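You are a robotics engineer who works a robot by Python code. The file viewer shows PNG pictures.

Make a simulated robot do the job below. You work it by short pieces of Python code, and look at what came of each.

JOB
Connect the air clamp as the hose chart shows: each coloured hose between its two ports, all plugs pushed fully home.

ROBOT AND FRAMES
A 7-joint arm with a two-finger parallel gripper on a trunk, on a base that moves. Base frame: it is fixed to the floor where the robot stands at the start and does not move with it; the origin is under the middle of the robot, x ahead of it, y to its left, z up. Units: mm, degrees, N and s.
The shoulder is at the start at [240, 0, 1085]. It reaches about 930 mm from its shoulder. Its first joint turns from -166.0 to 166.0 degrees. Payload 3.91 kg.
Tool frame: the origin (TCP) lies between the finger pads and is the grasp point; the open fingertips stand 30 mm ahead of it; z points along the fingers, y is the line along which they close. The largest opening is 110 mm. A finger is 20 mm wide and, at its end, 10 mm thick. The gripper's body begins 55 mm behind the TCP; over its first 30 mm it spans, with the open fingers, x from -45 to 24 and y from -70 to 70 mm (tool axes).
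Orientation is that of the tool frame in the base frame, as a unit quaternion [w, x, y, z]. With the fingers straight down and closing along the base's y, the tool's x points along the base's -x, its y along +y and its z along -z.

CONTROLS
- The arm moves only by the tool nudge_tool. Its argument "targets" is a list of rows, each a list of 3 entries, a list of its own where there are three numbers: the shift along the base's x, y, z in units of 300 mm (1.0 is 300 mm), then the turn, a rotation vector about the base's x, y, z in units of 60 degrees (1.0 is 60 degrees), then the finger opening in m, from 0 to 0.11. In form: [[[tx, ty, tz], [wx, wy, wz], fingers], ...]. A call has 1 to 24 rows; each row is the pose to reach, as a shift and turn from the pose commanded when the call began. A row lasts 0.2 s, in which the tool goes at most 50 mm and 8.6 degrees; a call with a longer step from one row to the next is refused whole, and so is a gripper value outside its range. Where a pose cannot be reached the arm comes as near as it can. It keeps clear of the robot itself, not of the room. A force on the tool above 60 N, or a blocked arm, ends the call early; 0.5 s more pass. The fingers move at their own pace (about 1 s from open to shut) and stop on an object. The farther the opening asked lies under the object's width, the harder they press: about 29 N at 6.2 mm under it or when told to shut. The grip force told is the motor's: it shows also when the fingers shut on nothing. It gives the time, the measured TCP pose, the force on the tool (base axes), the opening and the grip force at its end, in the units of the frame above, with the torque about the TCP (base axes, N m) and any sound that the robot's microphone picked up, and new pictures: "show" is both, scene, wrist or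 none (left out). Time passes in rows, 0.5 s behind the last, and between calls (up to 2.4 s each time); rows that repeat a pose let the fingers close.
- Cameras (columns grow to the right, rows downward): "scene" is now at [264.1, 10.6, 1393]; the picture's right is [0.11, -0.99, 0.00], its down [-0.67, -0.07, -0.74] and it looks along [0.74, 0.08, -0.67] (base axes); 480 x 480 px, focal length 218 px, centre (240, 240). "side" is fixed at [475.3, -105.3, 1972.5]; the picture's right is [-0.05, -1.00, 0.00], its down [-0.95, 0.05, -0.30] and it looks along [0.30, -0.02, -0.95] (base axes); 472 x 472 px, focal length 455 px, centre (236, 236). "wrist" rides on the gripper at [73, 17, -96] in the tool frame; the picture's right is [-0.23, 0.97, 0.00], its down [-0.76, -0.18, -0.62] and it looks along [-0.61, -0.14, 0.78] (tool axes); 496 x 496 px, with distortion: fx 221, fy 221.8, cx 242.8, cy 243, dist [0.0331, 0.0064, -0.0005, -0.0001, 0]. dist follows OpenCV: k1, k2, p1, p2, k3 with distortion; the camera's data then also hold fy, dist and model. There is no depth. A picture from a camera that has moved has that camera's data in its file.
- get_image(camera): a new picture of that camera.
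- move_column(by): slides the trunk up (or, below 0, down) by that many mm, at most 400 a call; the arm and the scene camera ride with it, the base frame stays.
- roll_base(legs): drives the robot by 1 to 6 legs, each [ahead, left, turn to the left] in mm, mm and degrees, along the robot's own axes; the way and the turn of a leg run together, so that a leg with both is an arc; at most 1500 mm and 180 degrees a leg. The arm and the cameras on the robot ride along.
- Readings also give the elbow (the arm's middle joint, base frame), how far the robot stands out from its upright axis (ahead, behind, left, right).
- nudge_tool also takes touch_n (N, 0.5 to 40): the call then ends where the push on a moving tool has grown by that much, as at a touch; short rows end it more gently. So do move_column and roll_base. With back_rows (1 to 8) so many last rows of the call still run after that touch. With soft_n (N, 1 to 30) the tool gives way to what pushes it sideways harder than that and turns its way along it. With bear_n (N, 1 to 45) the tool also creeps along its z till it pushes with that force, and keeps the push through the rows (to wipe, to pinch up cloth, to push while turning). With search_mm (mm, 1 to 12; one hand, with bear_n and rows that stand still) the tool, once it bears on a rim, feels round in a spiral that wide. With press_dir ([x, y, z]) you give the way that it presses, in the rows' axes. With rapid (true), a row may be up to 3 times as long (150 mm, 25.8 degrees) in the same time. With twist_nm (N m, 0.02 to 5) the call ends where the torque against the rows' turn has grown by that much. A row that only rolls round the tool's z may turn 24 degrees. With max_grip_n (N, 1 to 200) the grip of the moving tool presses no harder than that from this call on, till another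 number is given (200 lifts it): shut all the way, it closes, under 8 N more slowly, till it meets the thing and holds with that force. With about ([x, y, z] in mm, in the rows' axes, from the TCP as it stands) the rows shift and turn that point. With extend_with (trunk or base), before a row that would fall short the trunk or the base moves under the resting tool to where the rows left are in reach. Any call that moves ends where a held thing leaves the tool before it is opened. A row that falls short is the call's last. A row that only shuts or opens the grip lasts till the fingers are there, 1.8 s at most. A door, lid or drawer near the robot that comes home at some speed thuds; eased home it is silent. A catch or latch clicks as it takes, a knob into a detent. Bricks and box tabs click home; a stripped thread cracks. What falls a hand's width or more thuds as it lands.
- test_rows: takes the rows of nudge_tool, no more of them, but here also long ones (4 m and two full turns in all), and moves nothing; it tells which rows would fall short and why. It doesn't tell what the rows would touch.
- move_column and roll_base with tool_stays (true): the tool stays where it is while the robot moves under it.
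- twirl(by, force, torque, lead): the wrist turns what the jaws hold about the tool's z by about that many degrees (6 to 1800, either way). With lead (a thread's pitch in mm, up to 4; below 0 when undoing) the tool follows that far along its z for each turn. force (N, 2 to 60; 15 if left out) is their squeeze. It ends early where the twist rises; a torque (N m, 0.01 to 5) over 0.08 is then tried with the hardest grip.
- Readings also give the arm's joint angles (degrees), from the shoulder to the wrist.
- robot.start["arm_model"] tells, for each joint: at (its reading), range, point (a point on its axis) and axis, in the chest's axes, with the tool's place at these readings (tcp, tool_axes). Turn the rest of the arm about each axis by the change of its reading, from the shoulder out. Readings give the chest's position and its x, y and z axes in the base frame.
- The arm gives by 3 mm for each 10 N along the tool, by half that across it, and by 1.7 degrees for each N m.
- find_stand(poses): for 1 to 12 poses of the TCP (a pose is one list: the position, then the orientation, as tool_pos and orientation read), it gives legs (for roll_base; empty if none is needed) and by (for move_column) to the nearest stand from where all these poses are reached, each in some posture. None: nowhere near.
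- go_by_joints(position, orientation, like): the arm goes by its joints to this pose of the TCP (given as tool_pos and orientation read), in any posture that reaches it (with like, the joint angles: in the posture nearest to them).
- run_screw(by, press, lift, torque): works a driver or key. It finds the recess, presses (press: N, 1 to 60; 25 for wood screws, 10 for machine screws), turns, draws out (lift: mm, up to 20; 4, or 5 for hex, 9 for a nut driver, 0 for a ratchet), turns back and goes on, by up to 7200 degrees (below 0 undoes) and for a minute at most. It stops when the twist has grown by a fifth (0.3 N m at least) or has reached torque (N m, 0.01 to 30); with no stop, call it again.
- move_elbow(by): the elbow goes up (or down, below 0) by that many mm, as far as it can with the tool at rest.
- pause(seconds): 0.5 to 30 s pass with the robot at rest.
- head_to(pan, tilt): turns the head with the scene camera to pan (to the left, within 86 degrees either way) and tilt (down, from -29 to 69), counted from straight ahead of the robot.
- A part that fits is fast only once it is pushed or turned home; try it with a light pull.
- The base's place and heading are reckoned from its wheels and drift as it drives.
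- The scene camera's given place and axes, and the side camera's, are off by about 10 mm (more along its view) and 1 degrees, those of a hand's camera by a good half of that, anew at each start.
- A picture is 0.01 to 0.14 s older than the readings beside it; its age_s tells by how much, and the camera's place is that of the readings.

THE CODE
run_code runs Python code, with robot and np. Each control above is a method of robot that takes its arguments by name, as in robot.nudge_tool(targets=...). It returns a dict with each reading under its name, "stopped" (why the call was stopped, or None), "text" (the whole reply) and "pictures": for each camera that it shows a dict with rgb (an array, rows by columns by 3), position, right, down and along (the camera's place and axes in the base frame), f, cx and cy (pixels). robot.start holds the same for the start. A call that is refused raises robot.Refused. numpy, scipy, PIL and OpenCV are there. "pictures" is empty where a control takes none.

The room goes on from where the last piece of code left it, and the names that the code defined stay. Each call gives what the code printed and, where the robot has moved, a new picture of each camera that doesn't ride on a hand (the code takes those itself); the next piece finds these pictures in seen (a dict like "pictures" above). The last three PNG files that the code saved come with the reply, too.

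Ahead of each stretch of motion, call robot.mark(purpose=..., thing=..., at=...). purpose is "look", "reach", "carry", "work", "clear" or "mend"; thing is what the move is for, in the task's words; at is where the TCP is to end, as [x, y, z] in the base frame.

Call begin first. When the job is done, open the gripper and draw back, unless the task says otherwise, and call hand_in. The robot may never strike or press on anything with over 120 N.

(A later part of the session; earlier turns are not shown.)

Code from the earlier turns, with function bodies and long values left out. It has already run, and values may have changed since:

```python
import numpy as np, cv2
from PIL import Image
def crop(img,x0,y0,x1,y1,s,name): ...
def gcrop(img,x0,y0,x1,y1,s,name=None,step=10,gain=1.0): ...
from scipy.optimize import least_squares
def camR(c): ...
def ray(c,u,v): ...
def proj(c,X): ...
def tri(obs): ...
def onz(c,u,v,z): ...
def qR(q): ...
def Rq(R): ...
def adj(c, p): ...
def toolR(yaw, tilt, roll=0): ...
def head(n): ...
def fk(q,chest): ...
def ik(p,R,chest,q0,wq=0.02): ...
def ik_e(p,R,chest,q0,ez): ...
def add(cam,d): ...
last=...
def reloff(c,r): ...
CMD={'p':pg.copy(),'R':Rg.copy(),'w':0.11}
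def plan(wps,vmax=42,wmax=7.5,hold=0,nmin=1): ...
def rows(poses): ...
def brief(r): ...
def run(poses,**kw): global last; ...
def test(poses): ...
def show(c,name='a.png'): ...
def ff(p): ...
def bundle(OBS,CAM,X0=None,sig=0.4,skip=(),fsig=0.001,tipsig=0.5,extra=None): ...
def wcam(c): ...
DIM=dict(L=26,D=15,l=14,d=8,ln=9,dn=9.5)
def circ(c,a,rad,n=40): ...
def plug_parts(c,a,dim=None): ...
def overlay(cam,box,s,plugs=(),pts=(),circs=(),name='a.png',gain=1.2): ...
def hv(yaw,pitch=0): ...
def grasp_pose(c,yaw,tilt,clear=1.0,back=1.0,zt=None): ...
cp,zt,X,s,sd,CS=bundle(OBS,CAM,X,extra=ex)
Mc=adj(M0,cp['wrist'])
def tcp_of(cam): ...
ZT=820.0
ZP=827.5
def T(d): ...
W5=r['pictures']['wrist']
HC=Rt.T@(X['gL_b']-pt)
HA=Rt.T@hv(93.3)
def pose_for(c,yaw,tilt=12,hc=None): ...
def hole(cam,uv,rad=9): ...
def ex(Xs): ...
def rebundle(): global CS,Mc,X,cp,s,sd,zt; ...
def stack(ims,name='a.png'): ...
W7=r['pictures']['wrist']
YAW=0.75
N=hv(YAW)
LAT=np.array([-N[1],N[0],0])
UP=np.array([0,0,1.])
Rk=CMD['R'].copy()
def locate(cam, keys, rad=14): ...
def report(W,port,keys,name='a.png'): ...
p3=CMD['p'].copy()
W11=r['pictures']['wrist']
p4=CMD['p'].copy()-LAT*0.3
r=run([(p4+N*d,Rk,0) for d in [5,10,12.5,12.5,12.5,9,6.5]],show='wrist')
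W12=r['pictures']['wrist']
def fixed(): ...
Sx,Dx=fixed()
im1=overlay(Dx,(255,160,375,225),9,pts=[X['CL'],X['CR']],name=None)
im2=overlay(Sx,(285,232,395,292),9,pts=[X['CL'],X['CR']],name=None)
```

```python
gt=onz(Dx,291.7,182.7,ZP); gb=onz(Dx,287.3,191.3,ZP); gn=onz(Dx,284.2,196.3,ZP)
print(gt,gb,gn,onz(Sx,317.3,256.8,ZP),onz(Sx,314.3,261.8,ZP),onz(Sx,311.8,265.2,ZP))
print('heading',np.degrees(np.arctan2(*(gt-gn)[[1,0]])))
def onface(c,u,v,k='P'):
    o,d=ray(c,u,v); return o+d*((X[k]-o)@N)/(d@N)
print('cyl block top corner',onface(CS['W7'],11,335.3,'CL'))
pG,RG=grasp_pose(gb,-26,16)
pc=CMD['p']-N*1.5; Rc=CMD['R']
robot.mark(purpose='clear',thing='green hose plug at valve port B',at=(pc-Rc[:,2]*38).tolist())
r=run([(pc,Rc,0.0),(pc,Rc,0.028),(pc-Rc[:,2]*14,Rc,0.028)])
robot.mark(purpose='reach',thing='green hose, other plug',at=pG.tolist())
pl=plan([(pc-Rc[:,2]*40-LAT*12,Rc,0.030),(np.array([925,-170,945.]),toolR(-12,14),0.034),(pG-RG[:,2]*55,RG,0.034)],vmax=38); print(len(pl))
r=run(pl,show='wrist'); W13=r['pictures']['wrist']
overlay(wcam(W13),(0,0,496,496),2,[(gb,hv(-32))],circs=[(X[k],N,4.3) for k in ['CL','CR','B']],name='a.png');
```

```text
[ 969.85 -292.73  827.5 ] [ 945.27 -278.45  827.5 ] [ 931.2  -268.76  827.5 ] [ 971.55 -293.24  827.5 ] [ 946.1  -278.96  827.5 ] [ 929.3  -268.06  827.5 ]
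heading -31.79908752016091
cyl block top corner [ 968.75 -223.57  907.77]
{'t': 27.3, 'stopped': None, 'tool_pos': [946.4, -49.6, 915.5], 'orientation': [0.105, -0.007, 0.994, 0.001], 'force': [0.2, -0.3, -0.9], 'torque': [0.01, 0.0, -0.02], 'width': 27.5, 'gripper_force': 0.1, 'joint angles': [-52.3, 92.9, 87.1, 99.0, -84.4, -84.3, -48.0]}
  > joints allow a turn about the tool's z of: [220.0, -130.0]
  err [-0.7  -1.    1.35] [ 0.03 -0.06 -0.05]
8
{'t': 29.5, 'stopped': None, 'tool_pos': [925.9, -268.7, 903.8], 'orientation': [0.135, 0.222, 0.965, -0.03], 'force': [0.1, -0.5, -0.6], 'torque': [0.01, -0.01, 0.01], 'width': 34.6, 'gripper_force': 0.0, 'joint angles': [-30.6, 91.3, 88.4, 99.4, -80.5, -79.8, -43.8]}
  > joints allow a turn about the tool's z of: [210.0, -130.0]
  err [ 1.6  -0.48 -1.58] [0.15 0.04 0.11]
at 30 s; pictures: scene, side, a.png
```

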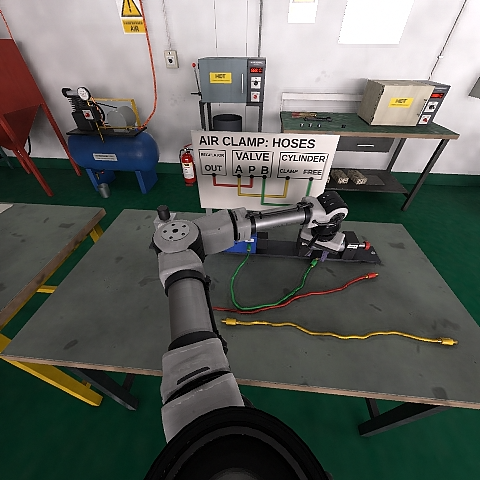

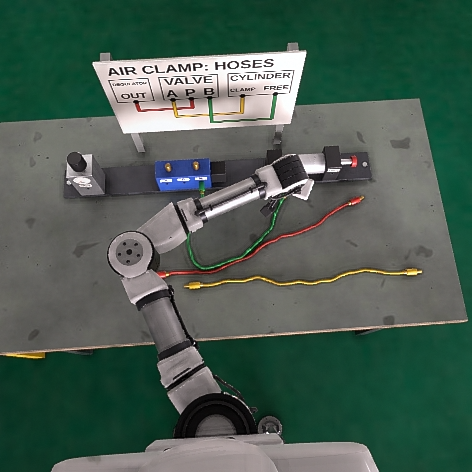

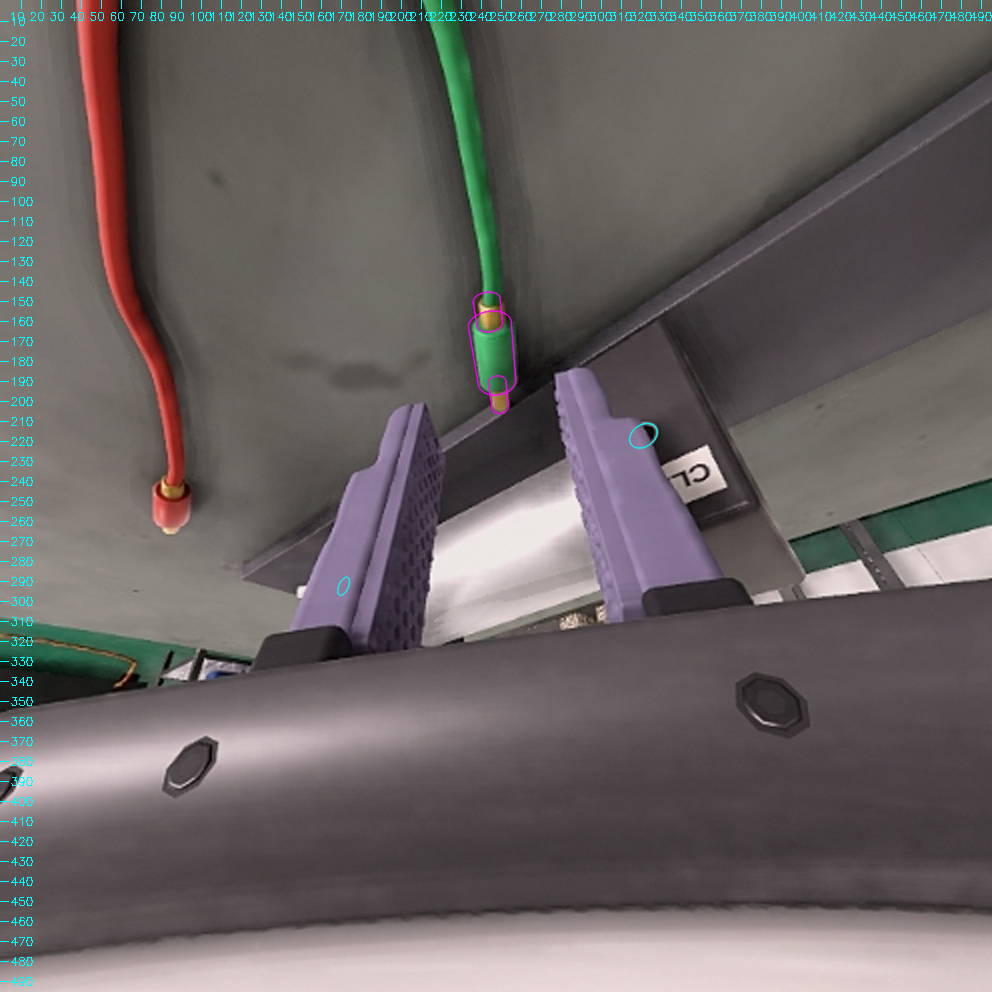

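```python
DIM.update(l=13.5)
c13=wcam(W13)
gb=onz(c13,245.7,175.6,ZP); print(gb)
im=overlay(c13,(220,135,300,220),10,[(gb,hv(-31))],name=None)
im2=overlay(c13,(280,150,410,300),5,circs=[(X['CL'],N,4.3)],name=None); stack([im,im2])
print('block corners',onface(c13,373,252,'CL'),onface(c13,330,159,'CL'),'plate edge',onz(c13,262,196,830),onz(c13,330,152,830))
def box_pts(xr,yr,zr,n=9):
    return np.array([[a,b,c_] for a in np.linspace(*xr,n) for b in np.linspace(*yr,2*n) for c_ in np.linspace(*zr,n)])
BODY=box_pts((-45,24),(-70,70),(-85,-55))
def fingers(w):
    out=[]
    for z in np.linspace(-55,30,30):
        th=10 if z>12 else 15+(12-z)*0.08
        for sgn in(-1,1):
            out+=[[x,sgn*(w/2+t),z] for x in(-10,0,10) for t in(0,th)]
    return np.array(out)
def to_panel(Q): 
    d=Q-X['P']; return np.c_[d@N,d@LAT+X['P'][1],Q[:,2]]
BOXES={'plate':((-1.5,80),(-512,327),(820,830)),'blkL':((0,60),(-260,-223),(830,910)),'blkR':((0,60),(-411,-375),(830,910)),'tube':((4,56),(-375,-260),(845,900)),'valve':((0,55),(-73,68),(830,913)),'sol':((10,45),(-112,-73),(845,896)),'sil':((15,35),(-50,45),(913,938)),'reg':((0,60),(215,278),(830,953)),'knob':((12,48),(229,265),(953,990))}
def clear(Q):
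    Qp=to_panel(Q); o={}
    for k,b in BOXES.items():
        b=np.array(b,float); d=np.maximum(b[:,0]-Qp,Qp-b[:,1]); dd=np.where(d.max(1)>0,np.linalg.norm(np.maximum(d,0),axis=1),d.max(1)); 
        if dd.min()<25: o[k]=round(float(dd.min()),1)
    return o
for yaw,tilt in [(-31,12),(-26,16),(-26,20),(-20,16),(-20,20),(-15,18)]:
    p,R=grasp_pose(gb,yaw,tilt); print(yaw,tilt,'body',clear(BODY@R.T+p),'fingers',clear(fingers(27)@R.T+p))
```

```text
[ 944.36 -278.07  827.5 ]
block corners [ 968.78 -225.94  908.35] [ 968.76 -224.54  832.96] plate edge [ 966.93 -279.24  830.  ] [ 966.05 -222.65  830.  ]
-31 12 body {'blkL': 0.1, 'tube': 13.5} fingers {'plate': 3.0, 'blkL': 5.4, 'tube': 10.1}
-26 16 body {'blkL': 3.0, 'tube': 16.7} fingers {'plate': 4.4, 'blkL': 6.7, 'tube': 14.0}
-26 20 body {'blkL': 4.0, 'tube': 20.1} fingers {'plate': 4.5, 'blkL': 6.5, 'tube': 15.0}
-20 16 body {'blkL': 3.5, 'tube': 17.9} fingers {'plate': 6.2, 'blkL': 8.5, 'tube': 16.3}
-20 20 body {'blkL': 6.7, 'tube': 21.1} fingers {'plate': 6.4, 'blkL': 8.2, 'tube': 17.0}
-15 18 body {'blkL': 6.5, 'tube': 20.2} fingers {'plate': 8.0, 'blkL': 9.9, 'tube': 18.5}
at 30 s; pictures: a.png
```

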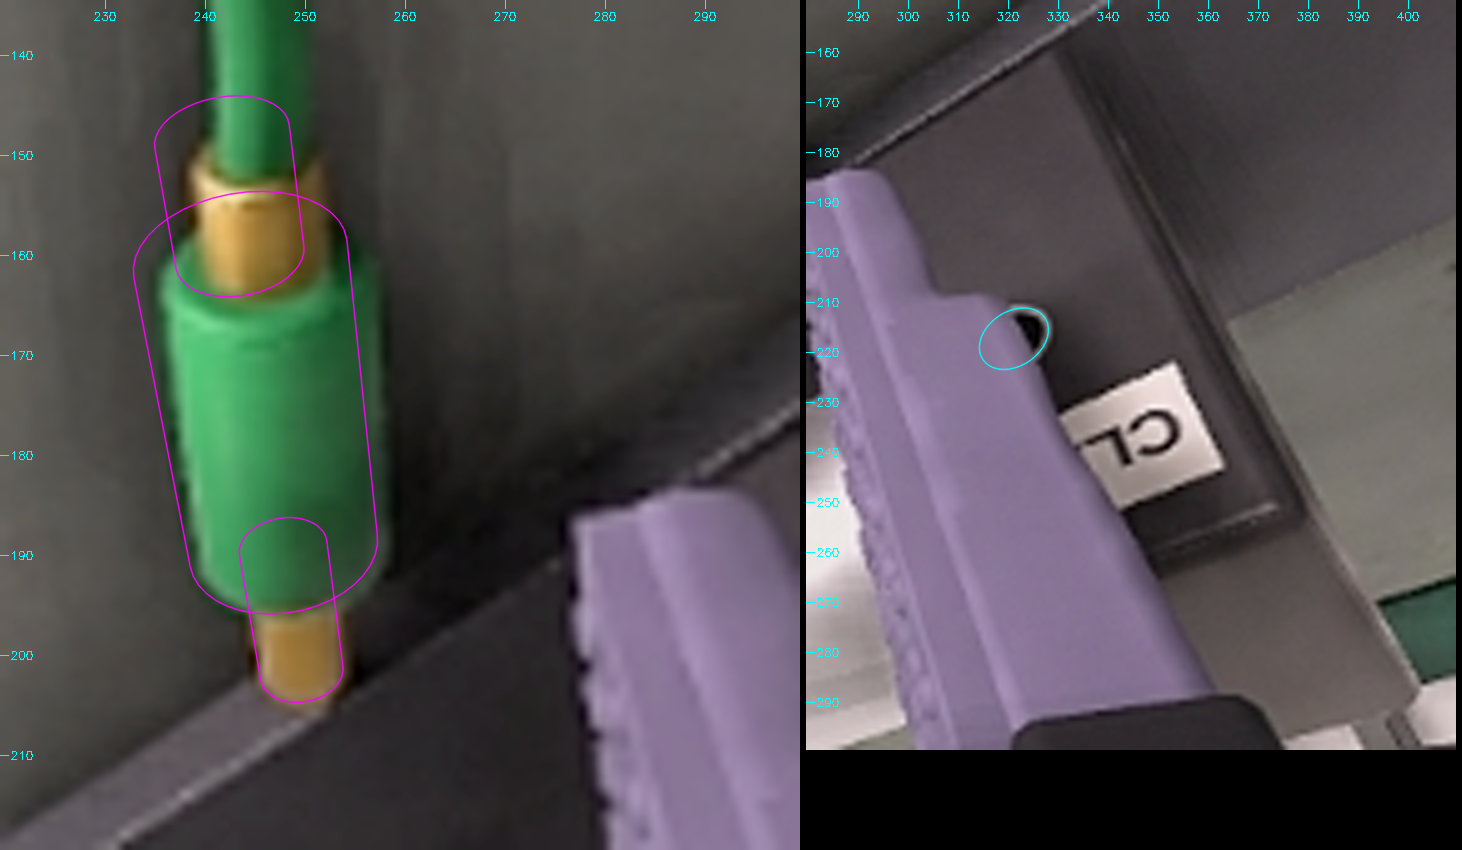

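```python
from scipy.optimize import minimize
def colmask(rgb,col):
    f=rgb.astype(float); R_,G_,B_=f[...,0],f[...,1],f[...,2]; mx=f.max(2)+25
    brass=np.minimum(R_,G_*1.15)-B_
    m={'g':np.maximum(G_-np.maximum(R_,B_)*0.95,brass),'r':np.maximum(R_-np.maximum(G_,B_),brass),'y':brass}[col]
    return np.clip((m/mx-0.12)/0.12,0,1)
def fit_table(cam,c0,yaw0,col,z=None,free_dim=False):
    z=ZP if z is None else z
    uv=proj(cam,np.vstack([circ(p,hv(yaw0),10) for a in plug_parts(c0,hv(yaw0)) for p in a[:2]]))
    x0,y0=np.floor(uv.min(0)-4).astype(int); x1,y1=np.ceil(uv.max(0)+4).astype(int)
    t=colmask(cam['rgb'],col)[y0:y1,x0:x1]; S_=6
    def render(c,a,dim):
        im=np.zeros(((y1-y0)*S_,(x1-x0)*S_),np.uint8)
        parts=plug_parts(c,a,dim); L=dim['L']/2
        parts[1]=(parts[1][0],parts[1][1]-a*0.8,parts[1][2])
        parts.append((c-a*(L+dim['ln']+25),c-a*(L+dim['ln']),3.2))
        for p0,p1,rad in parts:
            q=((proj(cam,np.vstack([circ(p0,a,rad,20),circ(p1,a,rad,20)]))-[x0,y0]+0.5)*S_*16-8).astype(np.int32)
            cv2.fillConvexPoly(im,cv2.convexHull(q),255,cv2.LINE_AA,4)
        return cv2.resize(im,(x1-x0,y1-y0),interpolation=cv2.INTER_AREA)/255.
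    def dm(x):
        d=dict(DIM)
        if free_dim: d['L']+=x[3]; d['D']+=x[4]; d['l']+=x[5]; d['d']+=x[6]
        return d
    def f(x):
        d=dm(x); zz=z+(d['D']-DIM['D'])/2
        return (cv2.GaussianBlur(render(np.array([c0[0]+x[0],c0[1]+x[1],zz]),hv(yaw0+2*x[2]),d)-t,(0,0),0.8)).ravel()
    n=7 if free_dim else 3
    s_=least_squares(lambda y:f(y-100),np.full(n,100.),diff_step=0.003); x=s_.x-100
    d=dm(x)
    return np.array([c0[0]+x[0],c0[1]+x[1],z+(d['D']-DIM['D'])/2]),yaw0+2*x[2],d,s_.cost
gb,gy,d_,cost=fit_table(c13,gb,-34,'g'); print(gb,gy,cost)
print(fit_table(c13,gb,-34,'g',free_dim=True)); print(fit_table(CS['W4'],X['gL_b'],93,'g',free_dim=True))
im=overlay(c13,(220,135,300,220),10,[(gb,hv(gy))],name='a.png')
pt,Rt=tcp_of(c13); print('tracking',pt-CMD['p'],np.array(last['tool_pos'])-CMD['p'])
```

```text
[ 945.92 -277.92  827.5 ] -34.438160508663884 17.478435653365043
(array([ 945.07, -277.35,  828.05]), np.float64(-34.33777652744135), {'L': np.float64(23.78689049530699), 'D': np.float64(16.090613164795414), 'l': np.float64(14.611269337906677), 'd': np.float64(8.728618583869562), 'ln': 9, 'dn': 9}, np.float64(9.584710337837864))
(array([922.4 , 354.51, 827.9 ]), np.float64(94.716679458225), {'L': np.float64(24.5717811732047), 'D': np.float64(15.806105012412019), 'l': np.float64(14.612163517252782), 'd': np.float64(8.305143829046244), 'ln': 9, 'dn': 9}, np.float64(11.372212852875375))
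tracking [ 1.07 -0.25 -1.85] [ 1.6  -0.48 -1.58]
at 30 s; pictures: a.png
```

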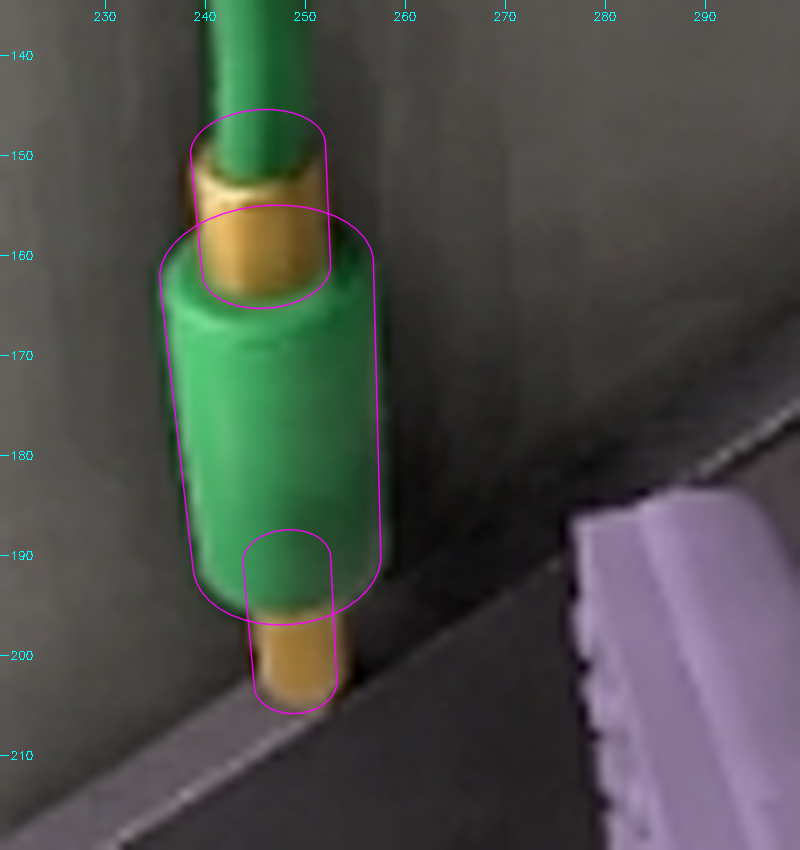

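```python
DIM.update(L=25.5,l=14,d=7.3)
gtip=gb+hv(gy)*26.5; cg=gtip-hv(-26)*26.8
pG,RG=grasp_pose(cg,-26,18,clear=1.3,back=1.0); print(cg,pG,'body',clear(BODY@RG.T+pG),'fingers',clear(fingers(32)@RG.T+pG))
comp=np.array([-0.8,0.2,1.2])
r=run(plan([(pG+comp-RG[:,2]*12,RG,0.032)],vmax=28),show='wrist'); W14=r['pictures']['wrist']
c14=wcam(W14); pt,Rt=tcp_of(c14); g2=fit_table(c14,gb,gy,'g'); print(g2, 'tracking',pt-CMD['p'])
print('plug in tool',Rt.T@(g2[0]-pt),'lowest corner',(pt+Rt@[9.7,0,30])[2]-ZT)
overlay(c14,(180,130,330,270),6,[(gb,hv(gy))],name='a.png');
```

```text
[ 943.69 -281.15  827.5 ] [ 935.39 -277.11  852.83] body {'blkL': 3.7, 'tube': 18.9} fingers {'plate': 4.1, 'blkL': 6.5, 'tube': 14.1}
{'t': 30.9, 'stopped': None, 'tool_pos': [931.5, -277.1, 864.4], 'orientation': [0.155, 0.222, 0.962, -0.035], 'force': [0.5, 0.4, 1.0], 'torque': [-0.02, 0.02, -0.01], 'width': 32.4, 'gripper_force': 0.1, 'joint angles': [-30.0, 89.0, 91.8, 99.2, -75.9, -75.3, -45.2]}
  > joints allow a turn about the tool's z of: [220.0, -160.0]
  err [ 0.24 -1.82 -1.04] [-0.05 -0.29  0.02]
(array([ 944.59, -277.5 ,  827.5 ]), np.float64(-34.90935332948948), {'L': 25.5, 'D': 15, 'l': 14, 'd': 7.3, 'ln': 9, 'dn': 9}, np.float64(22.949834433164895)) tracking [-0.11 -1.74 -1.41]
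plug in tool [-0.24  5.46 38.55] lowest corner 12.499257451249719
at 31 s; pictures: scene, side, a.png
```

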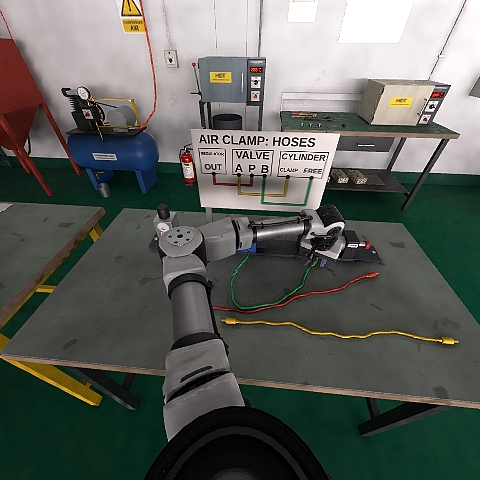

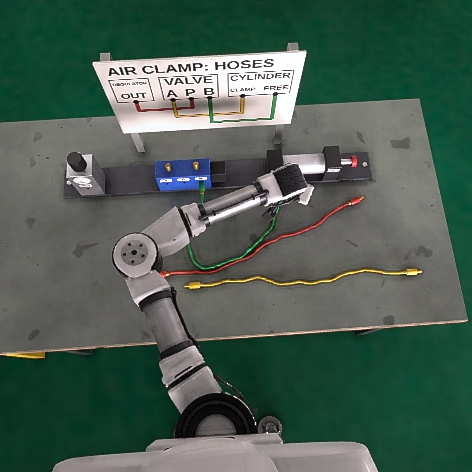

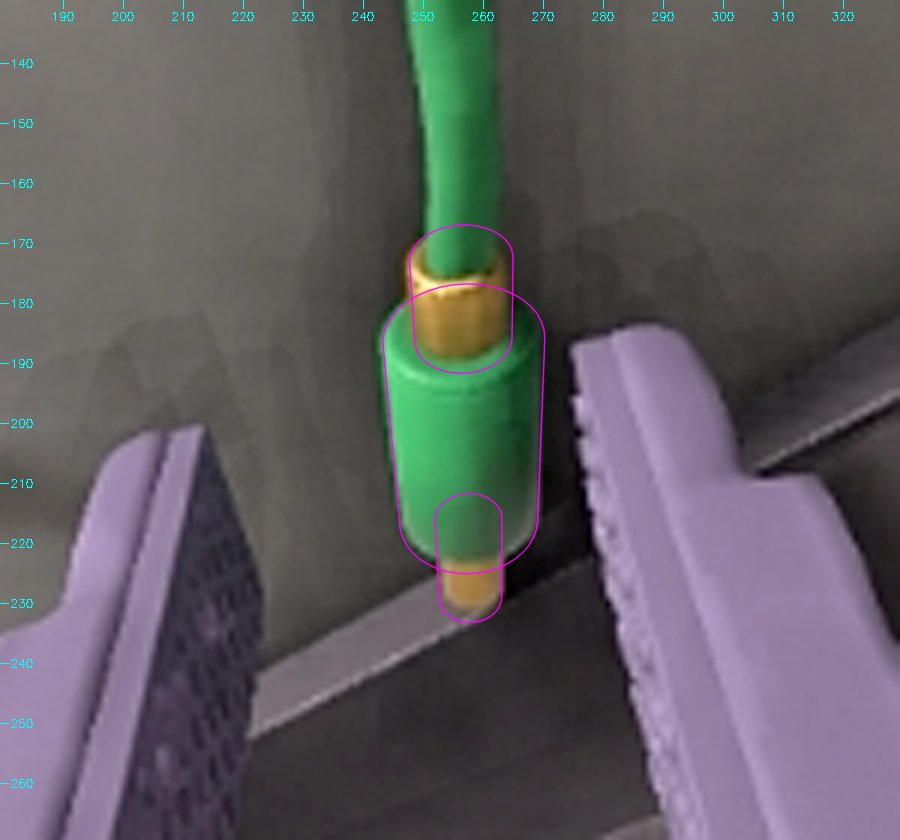

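```python
R_=CMD['R'].copy(); pa=CMD['p'].copy(); p=pa+R_@[1.2,1.6,11.5]
r=run([(pa+R_@[0.8,1.6,4],R_,0.032),(pa+R_@[1.2,1.6,8.5],R_,0.032),(p,R_,0.032)],touch_n=6)
if not r['stopped']:
    r=run([(p,R_,0.0),(p,R_,0.0)],show='wrist'); W15=r['pictures']['wrist']
    c15=wcam(W15); pt,Rt=tcp_of(c15)
    HC0,HA0=HC.copy(),HA.copy()
    HC=np.array([-1.0,0,(ZP-pt[2]+(-1.0)*-Rt[2,0])/Rt[2,2]]); HA=Rt.T@hv(-26); HA[1]=0; print(HC,HA,'tracking',pt-CMD['p'])
    im1=overlay(c15,(200,165,300,270),8,[(pt+Rt@HC,Rt@HA)],name=None)
    p5,R5_=tcp_of(wcam(W5)); im2=overlay(wcam(W5),(200,165,300,270),8,[(p5+R5_@HC0,R5_@HA0)],name=None)
    stack([im1,im2])
```

```text
{'t': 31.9, 'stopped': None, 'tool_pos': [934.2, -275.3, 853.8], 'orientation': [0.155, 0.222, 0.962, -0.035], 'force': [0.5, 0.0, -0.7], 'torque': [0.02, 0.02, 0.01], 'width': 32.4, 'gripper_force': 0.1, 'joint angles': [-30.1, 88.0, 92.5, 98.7, -74.9, -74.6, -44.8]}
  > joints allow a turn about the tool's z of: [220.0, -160.0]
  err [ 0.07 -0.4  -0.33] [-0.05 -0.29  0.02]
{'t': 33.1, 'stopped': None, 'tool_pos': [934.1, -275.2, 853.8], 'orientation': [0.155, 0.222, 0.962, -0.035], 'force': [-1.0, 0.4, -0.6], 'torque': [-0.01, -0.01, -0.03], 'width': 13.7, 'gripper_force': 29.4, 'joint angles': [-30.1, 88.0, 92.5, 98.7, -74.9, -74.6, -44.8]}
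  > mean force: [-0.57, 0.04, 0.02]
  > joints allow a turn about the tool's z of: [220.0, -160.0]
  err [-0.03 -0.3  -0.33] [-0.05 -0.29  0.02]
[-1.    0.   27.22] [-0.95  0.    0.31] tracking [-0.56 -0.01 -1.08]
at 33 s; pictures: scene, side, a.png
```

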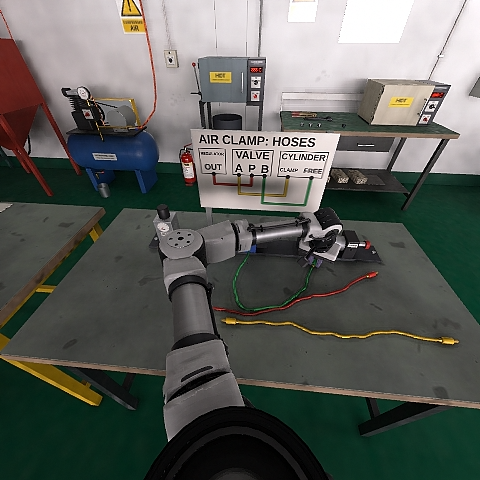

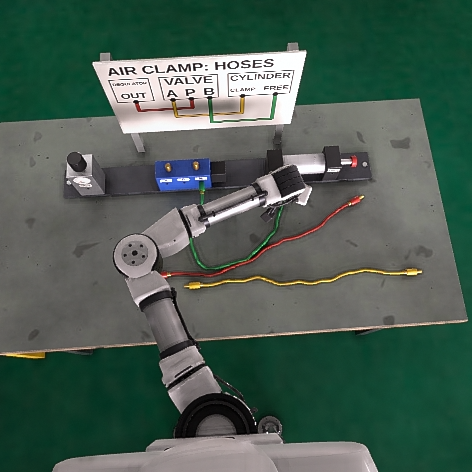

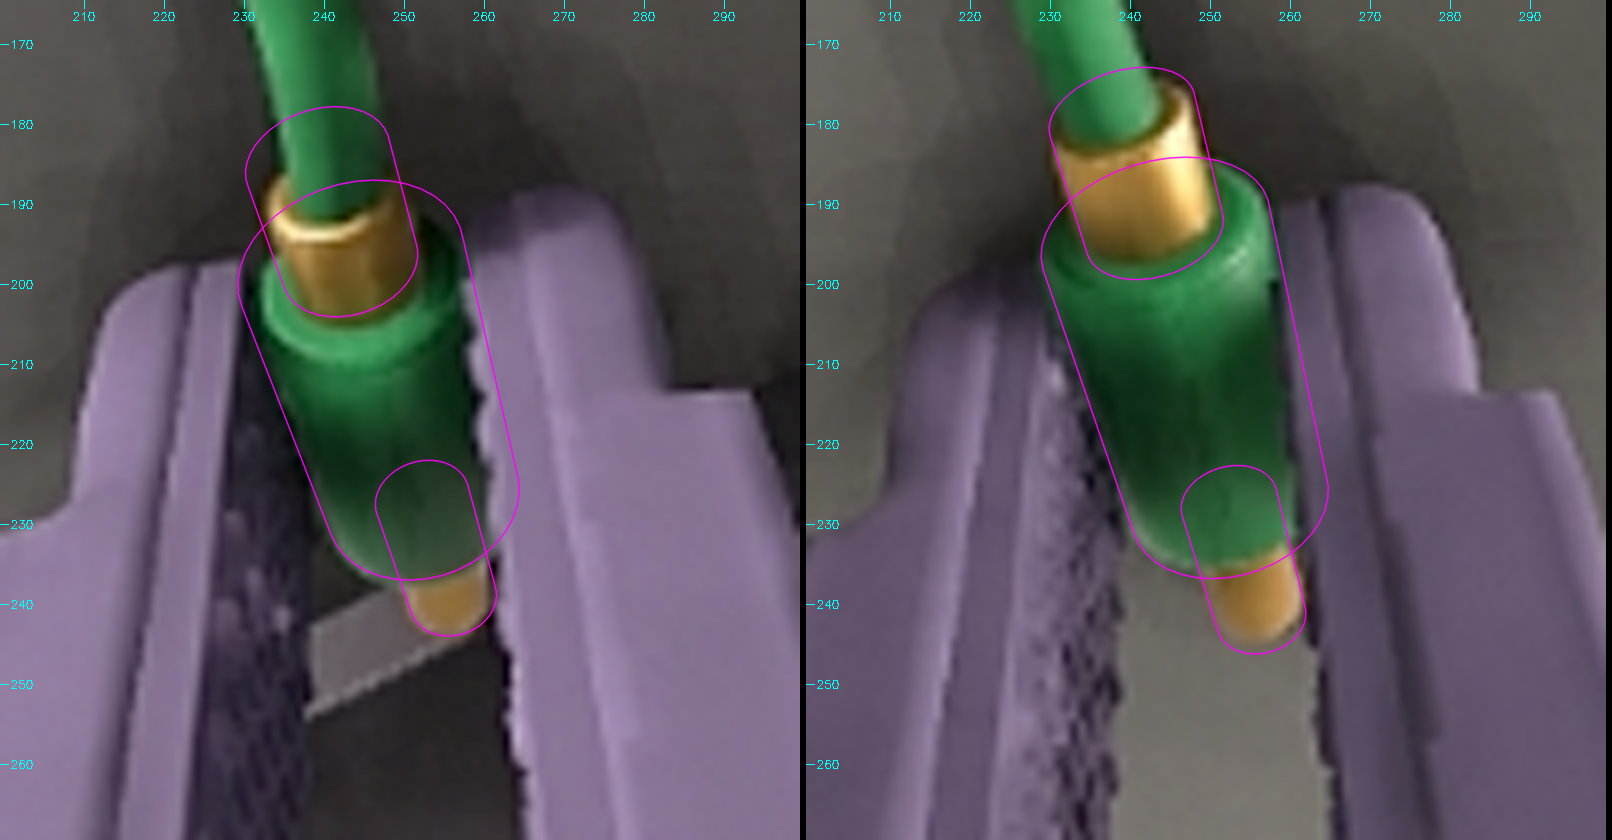

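```python
R12=toolR(YAW,12)
HCt=HC0+R12.T@(-0.3*LAT-0.6*UP); HCt[1]=0; HAt=HA0.copy(); HAt[1]=0; HAt/=np.linalg.norm(HAt); print('true first grasp',HCt,HAt)
dirv=np.array([0.27,0.963])
def edge(c,a,s_,rad):  # farthest image extent of a circle along the plug's image direction
    return (proj(Mc,circ(c+a*s_,a,rad,80))@dirv).max()
def profile(W,off=0):
    q=proj(Mc,np.array([HCt+HAt*s_ for s_ in(-20,25)])); d=(q[1]-q[0])/np.linalg.norm(q[1]-q[0])
    t=np.arange(-15,85,0.25); P_=q[0]+np.outer(t,d)+off*np.array([d[1],-d[0]])
    im=W['rgb'].astype(np.float32)
    v=np.mean([cv2.remap(im,(P_[:,0]+k*d[1]).astype(np.float32)[None],(P_[:,1]-k*d[0]).astype(np.float32)[None],cv2.INTER_CUBIC)[0] for k in(-1,0,1)],0)
    return P_@dirv,v
import matplotlib; matplotlib.use('Agg'); import matplotlib.pyplot as plt
def plotprof(Ws,name='a.png'):
    fig,ax=plt.subplots(len(Ws),1,figsize=(14,3*len(Ws)),sharex=True,squeeze=False)
    for a_,W in zip(ax[:,0],Ws):
        t,v=profile(W)
        for k,cn in enumerate('rgb'): a_.plot(t,v[:,k],cn)
        a_.set_xticks(np.arange(225,320,5)); a_.grid()
    plt.tight_layout(); plt.savefig(name,dpi=90); plt.close()
plotprof([W5,W7,W15])
for s_,rad in [(-21.75,4.5),(-12.75,4.5),(-12.75,7.5),(12.75,7.5),(26.75,3.65),(26.75,2.7)]: print(s_,rad,edge(HCt,HAt,s_,rad))
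```

```text
true first grasp [ 1.    0.   26.38] [-0.98  0.    0.21]
Traceback (most recent call last):
  File "code40", line 13, in <module>
    import matplotlib; matplotlib.use('Agg'); import matplotlib.pyplot as plt
    ^^^^^^^^^^^^^^^^^
ModuleNotFoundError: No module named 'matplotlib'
at 33 s; pictures: none, as the robot has not moved
```

```python
def plotprof(Ws,name='a.png'):
    ims=[]
    for W in Ws:
        t,v=profile(W); im=np.full((300,1500,3),255,np.uint8)
        X_=lambda t:((t-225)*15).astype(int)
        for g in np.arange(225,325,5):
            x=int((g-225)*15); cv2.line(im,(x,0),(x,280),(215,215,215),1); cv2.putText(im,str(g),(x-14,295),cv2.FONT_HERSHEY_SIMPLEX,0.45,(0,0,0),1)
        for k,cn in enumerate([(220,0,0),(0,160,0),(0,0,220)]):
            cv2.polylines(im,[np.c_[X_(t),(275-v[:,k]).astype(int)].astype(np.int32)],False,cn,1,cv2.LINE_AA)
        ims.append(im)
    Image.fromarray(np.vstack(ims)).save(name)
plotprof([W5,W7,W15])
for s_,rad in [(-21.75,3.2),(-21.75,4.5),(-12.75,4.5),(-12.75,7.5),(12.75,7.5),(26.75,3.65),(26.75,2.7)]: print(s_,rad,edge(HCt,HAt,s_,rad))
```

```text
-21.75 3.2 239.60302531818567
-21.75 4.5 241.22401332319592
-12.75 4.5 256.6823828730026
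-12.75 7.5 260.54915422593643
12.75 7.5 295.37838470878035
26.75 3.65 305.603838310632
26.75 2.7 304.45396175325567
at 33 s; pictures: a.png
```

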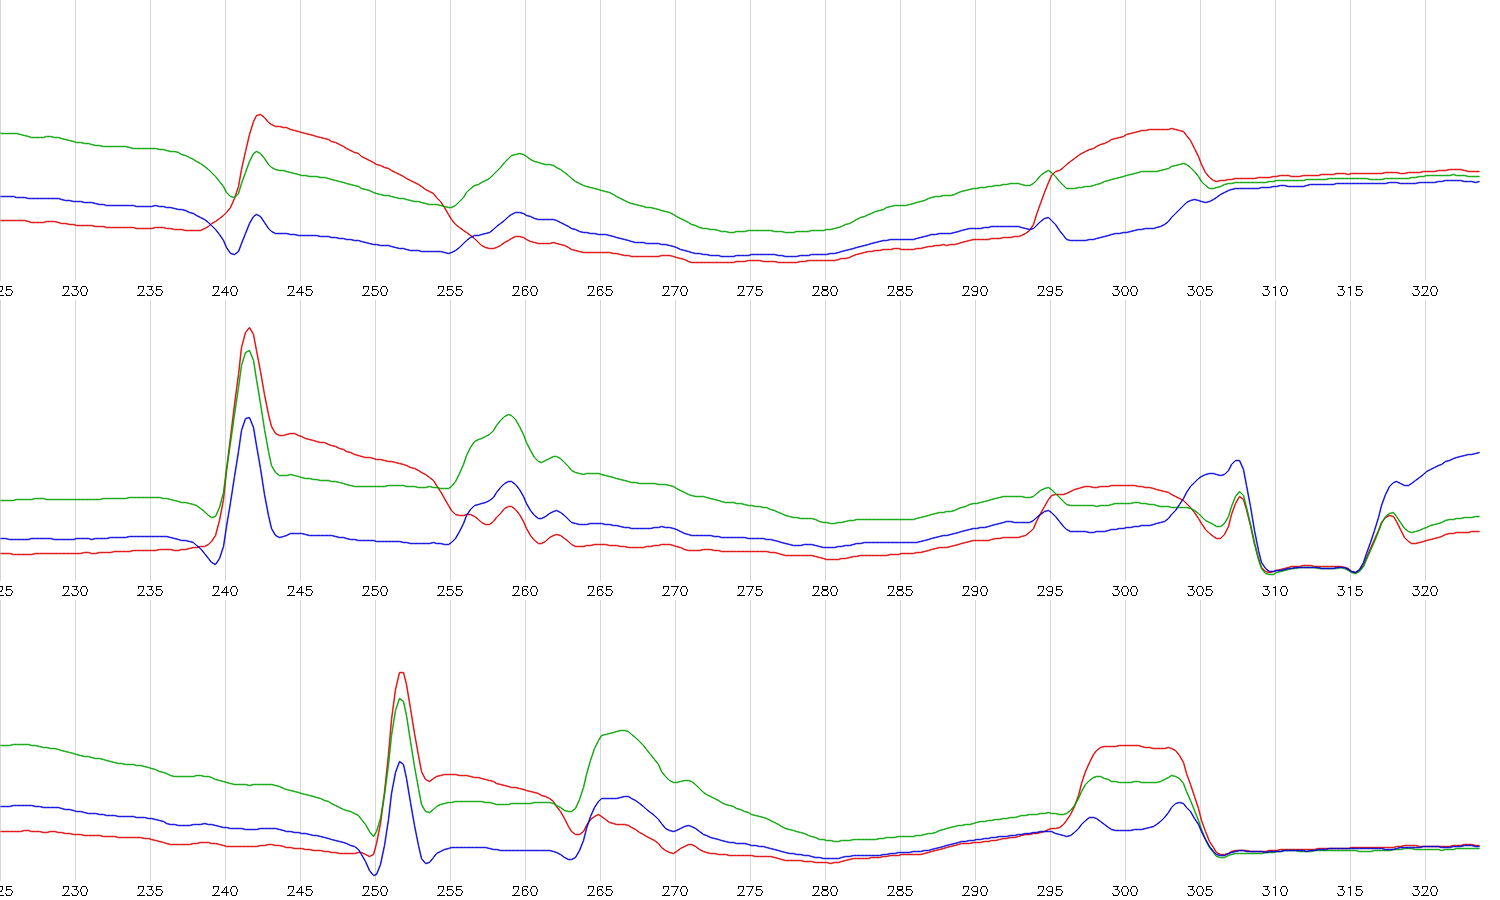

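```python
from scipy.optimize import brentq
RAD=[4.2,4.5,7.5,7.5,2.9]; L5=[241.7,255.2,261,294.3,304.8]
SS=[brentq(lambda s_:edge(HCt,HAt,s_,rad)-v,-40,40) for rad,v in zip(RAD,L5)]; print(np.array(SS))
def inhand(Ls,tilt,z0,sp=3,sz=0.7):
    # tool frame: level direction and up direction at the grasp
    t=np.radians(tilt); a0=np.array([-np.cos(t),0,np.sin(t)]); u0=np.array([-np.sin(t),0,-np.cos(t)])
    c0=np.array([0,0,z0])
    def pose(x): 
        p=np.radians(x[2]); return c0+a0*x[0]+u0*x[1],a0*np.cos(p)+u0*np.sin(p)
    def f(x):
        c_,a_=pose(x); return np.r_[[(edge(c_,a_,s_,rad)-v)/0.3 for s_,rad,v in zip(SS,RAD,Ls) if v is not None],x[1]/sz,x[2]/sp]
    s_=least_squares(f,np.zeros(3)); print('along,up,pitch',s_.x,'res',s_.fun*0.3,'sd',np.sqrt(np.diag(np.linalg.inv(s_.jac.T@s_.jac))))
    return pose(s_.x)
z0=(pt[2]-ZP)/np.cos(np.radians(18)); print(z0)
HC,HA=inhand([251.8,263.4,269.8,297.0,305.0],18,z0); print(HC,HA)
```

```text
[-21.28 -13.67 -12.47  11.82  26.86]
26.864114131058773
along,up,pitch [ 2.98 -0.04 -0.22] res [ 0.08  0.1  -0.3   0.33 -0.19 -0.02 -0.02] sd [0.79 0.65 0.48]
[-2.82  0.   27.82] [-0.95  0.    0.31]
at 33 s; pictures: none, as the robot has not moved
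```

```python
TIP=26.8
def level_tilt(): return np.degrees(np.arctan2(HA[2],-HA[0]))
tl=level_tilt(); print(tl)
w1=pose_for([926,-280,850],-22,tl); w2=pose_for([908,-350,878],-6,tl); w3=pose_for(X['CR']-N*(TIP+14),YAW,tl)
pl=plan([(*w1,0),(*w2,0),(*w3,0)],vmax=28); print(len(pl))
for p,R,w_ in pl: print(p.round(),clear(BODY@R.T+p),clear(fingers(14)@R.T+p))
robot.mark(purpose='carry',thing='green hose plug to cylinder port FREE',at=pose_for(X['CR']-N*13,YAW,tl)[0].tolist())
r=run(pl,show='wrist'); W16=r['pictures']['wrist']
c16=wcam(W16); pt,Rt=tcp_of(c16); print(pt-CMD['p'])
im1=overlay(c16,(200,165,310,300),7,[(pt+Rt@HC,Rt@HA)],circs=[(X[k],N,4.3) for k in ['CR']],name=None)
stack([im1,overlay(c16,(0,0,496,496),2,circs=[(X[k],N,4.3) for k in ['CR','CL']],name=None)])
plotprof([W15,W16],'b.png')
```

```text
18.215009833175884
7
[ 924. -275.  865.] {'blkL': 19.3} {'plate': 22.0, 'blkL': 22.3}
[ 909. -283.  885.] {} {}
[ 902. -307.  896.] {} {}
[ 898. -333.  902.] {} {}
[ 898. -360.  903.] {} {}
[ 911. -384.  902.] {} {}
[ 919. -394.  900.] {} {}
{'t': 35.2, 'stopped': None, 'tool_pos': [916.2, -394.7, 900.7], 'orientation': [0.159, -0.006, 0.987, 0.001], 'force': [0.1, 0.2, 0.0], 'torque': [0.0, -0.01, 0.0], 'width': 13.6, 'gripper_force': 28.9, 'joint angles': [-9.5, 91.6, 90.3, 87.6, -73.7, -86.3, -79.6]}
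  > joints allow a turn about the tool's z of: [250.0, -110.0]
  err [-2.61 -1.07  0.59] [ 0.   -0.09 -0.05]
[-1.78  0.05 -0.1 ]
at 35 s; pictures: scene, side, a.png, b.png
```

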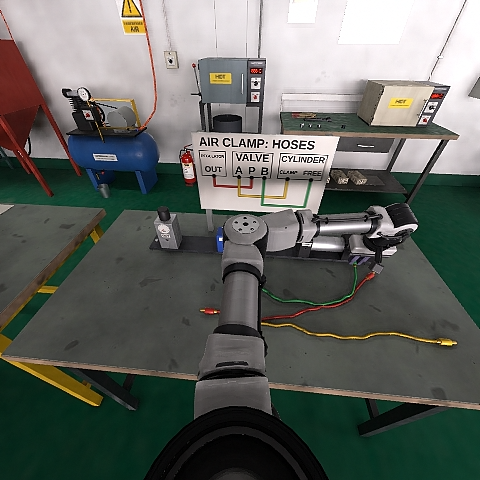

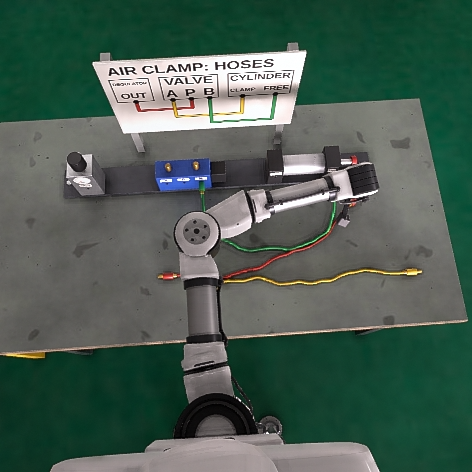

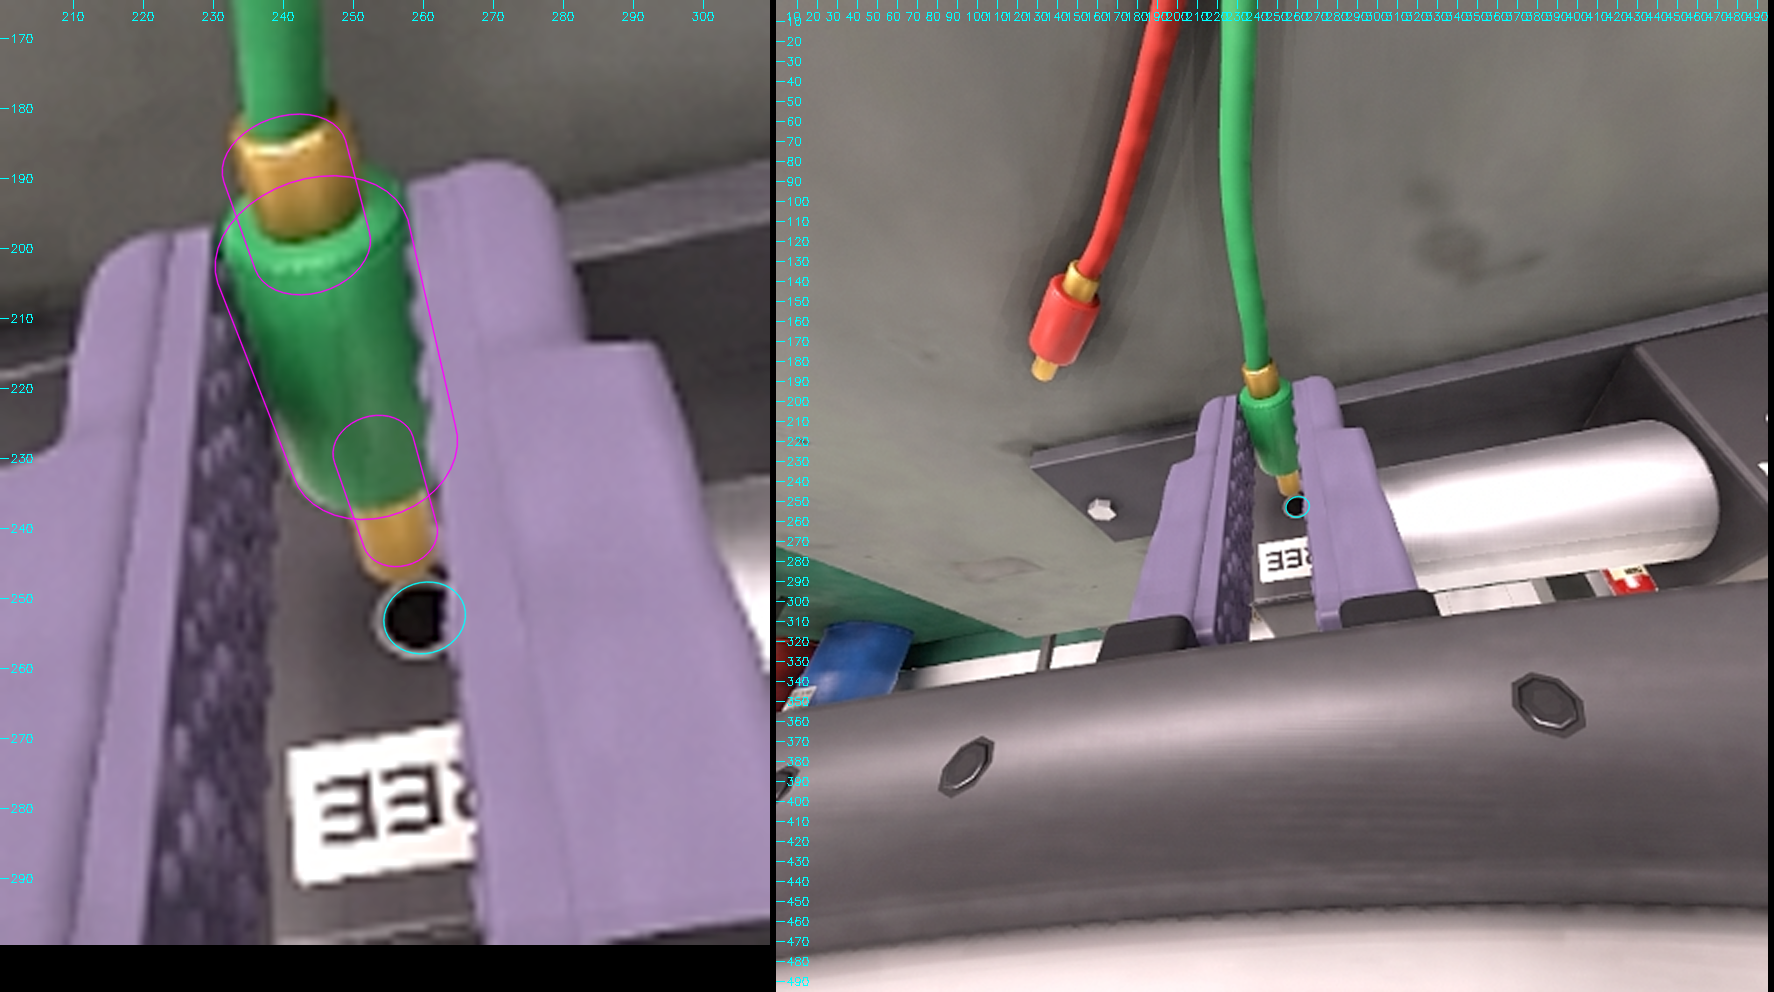

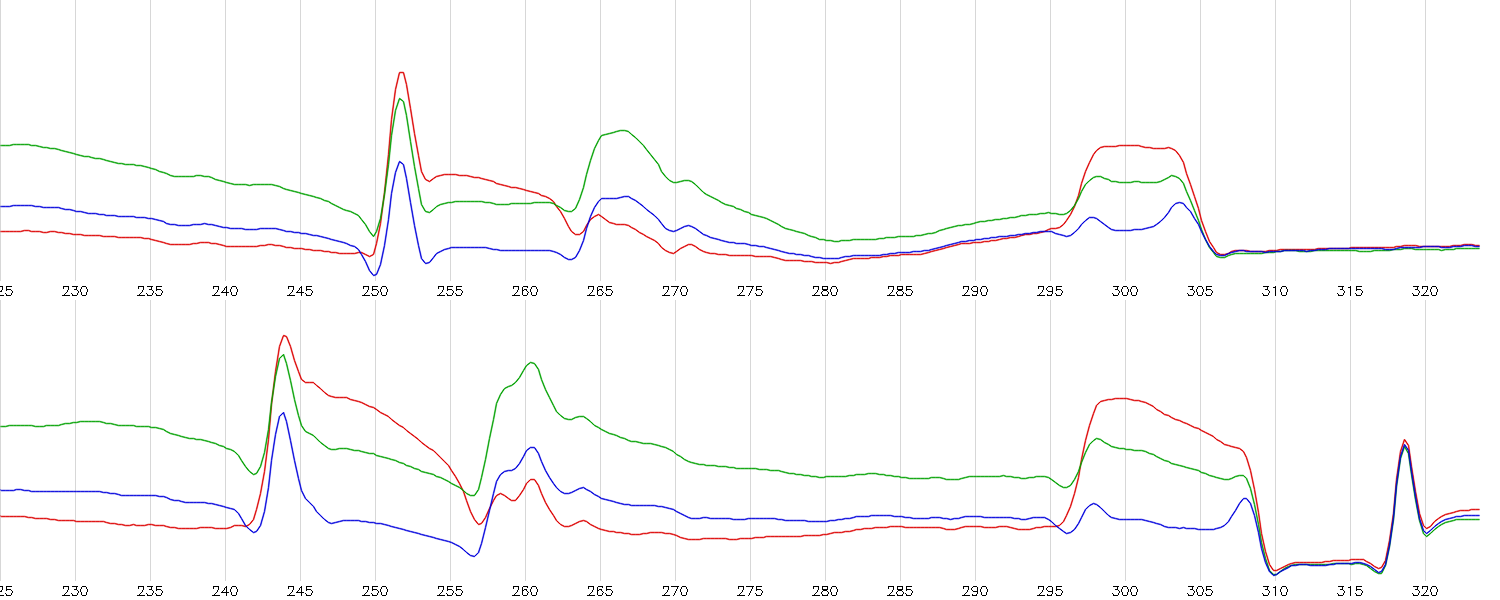

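```python
def inhand2(Ls,c0,a0,sa=0.3,sz=3,sp=15):
    u0=np.array([-a0[2],0,a0[0]]); 
    def pose(x): 
        p=np.radians(x[2]); return c0+a0*x[0]+u0*x[1],a0*np.cos(p)+u0*np.sin(p)
    def f(x):
        c_,a_=pose(x); return np.r_[[(edge(c_,a_,s_,rad)-v)/0.3 for s_,rad,v in zip(SS,RAD,Ls) if v is not None],x[0]/sa,x[1]/sz,x[2]/sp]
    s_=least_squares(f,np.zeros(3)); print('along,up,pitch',s_.x,'res',s_.fun*0.3,'sd',np.sqrt(np.diag(np.linalg.inv(s_.jac.T@s_.jac))))
    return pose(s_.x)
HCg,HAg=HC.copy(),HA.copy()
Ls=[243.9,256.8,262.9,297.0,308.4]
print(inhand2(Ls,HCg,HAg,sa=3))
HC,HA=inhand2(Ls,HCg,HAg); print(HC,HA,level_tilt())
im1=overlay(c16,(215,170,285,270),9,[(pt+Rt@HC,Rt@HA)],circs=[(X[k],N,4.3) for k in ['CR']],name=None)
im2=overlay(c16,(115,215,200,280),9,pts=[X['scrR']],name=None)
stack([im1,im2])
```

```text
along,up,pitch [-1.36 -0.17  9.58] res [-0.2   0.45 -0.17 -0.07 -0.01 -0.14 -0.02  0.19] sd [1.36 1.13 0.93]
(array([-1.48,  0.  , 27.56]), array([-0.99,  0.  ,  0.15]))
along,up,pitch [-0.06 -1.24 10.41] res [-0.06  0.48 -0.28 -0.19  0.08 -0.06 -0.12  0.21] sd [0.29 0.27 0.4 ]
[-2.37  0.   28.98] [-0.99  0.    0.14] 7.803067542860466
at 35 s; pictures: a.png
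```

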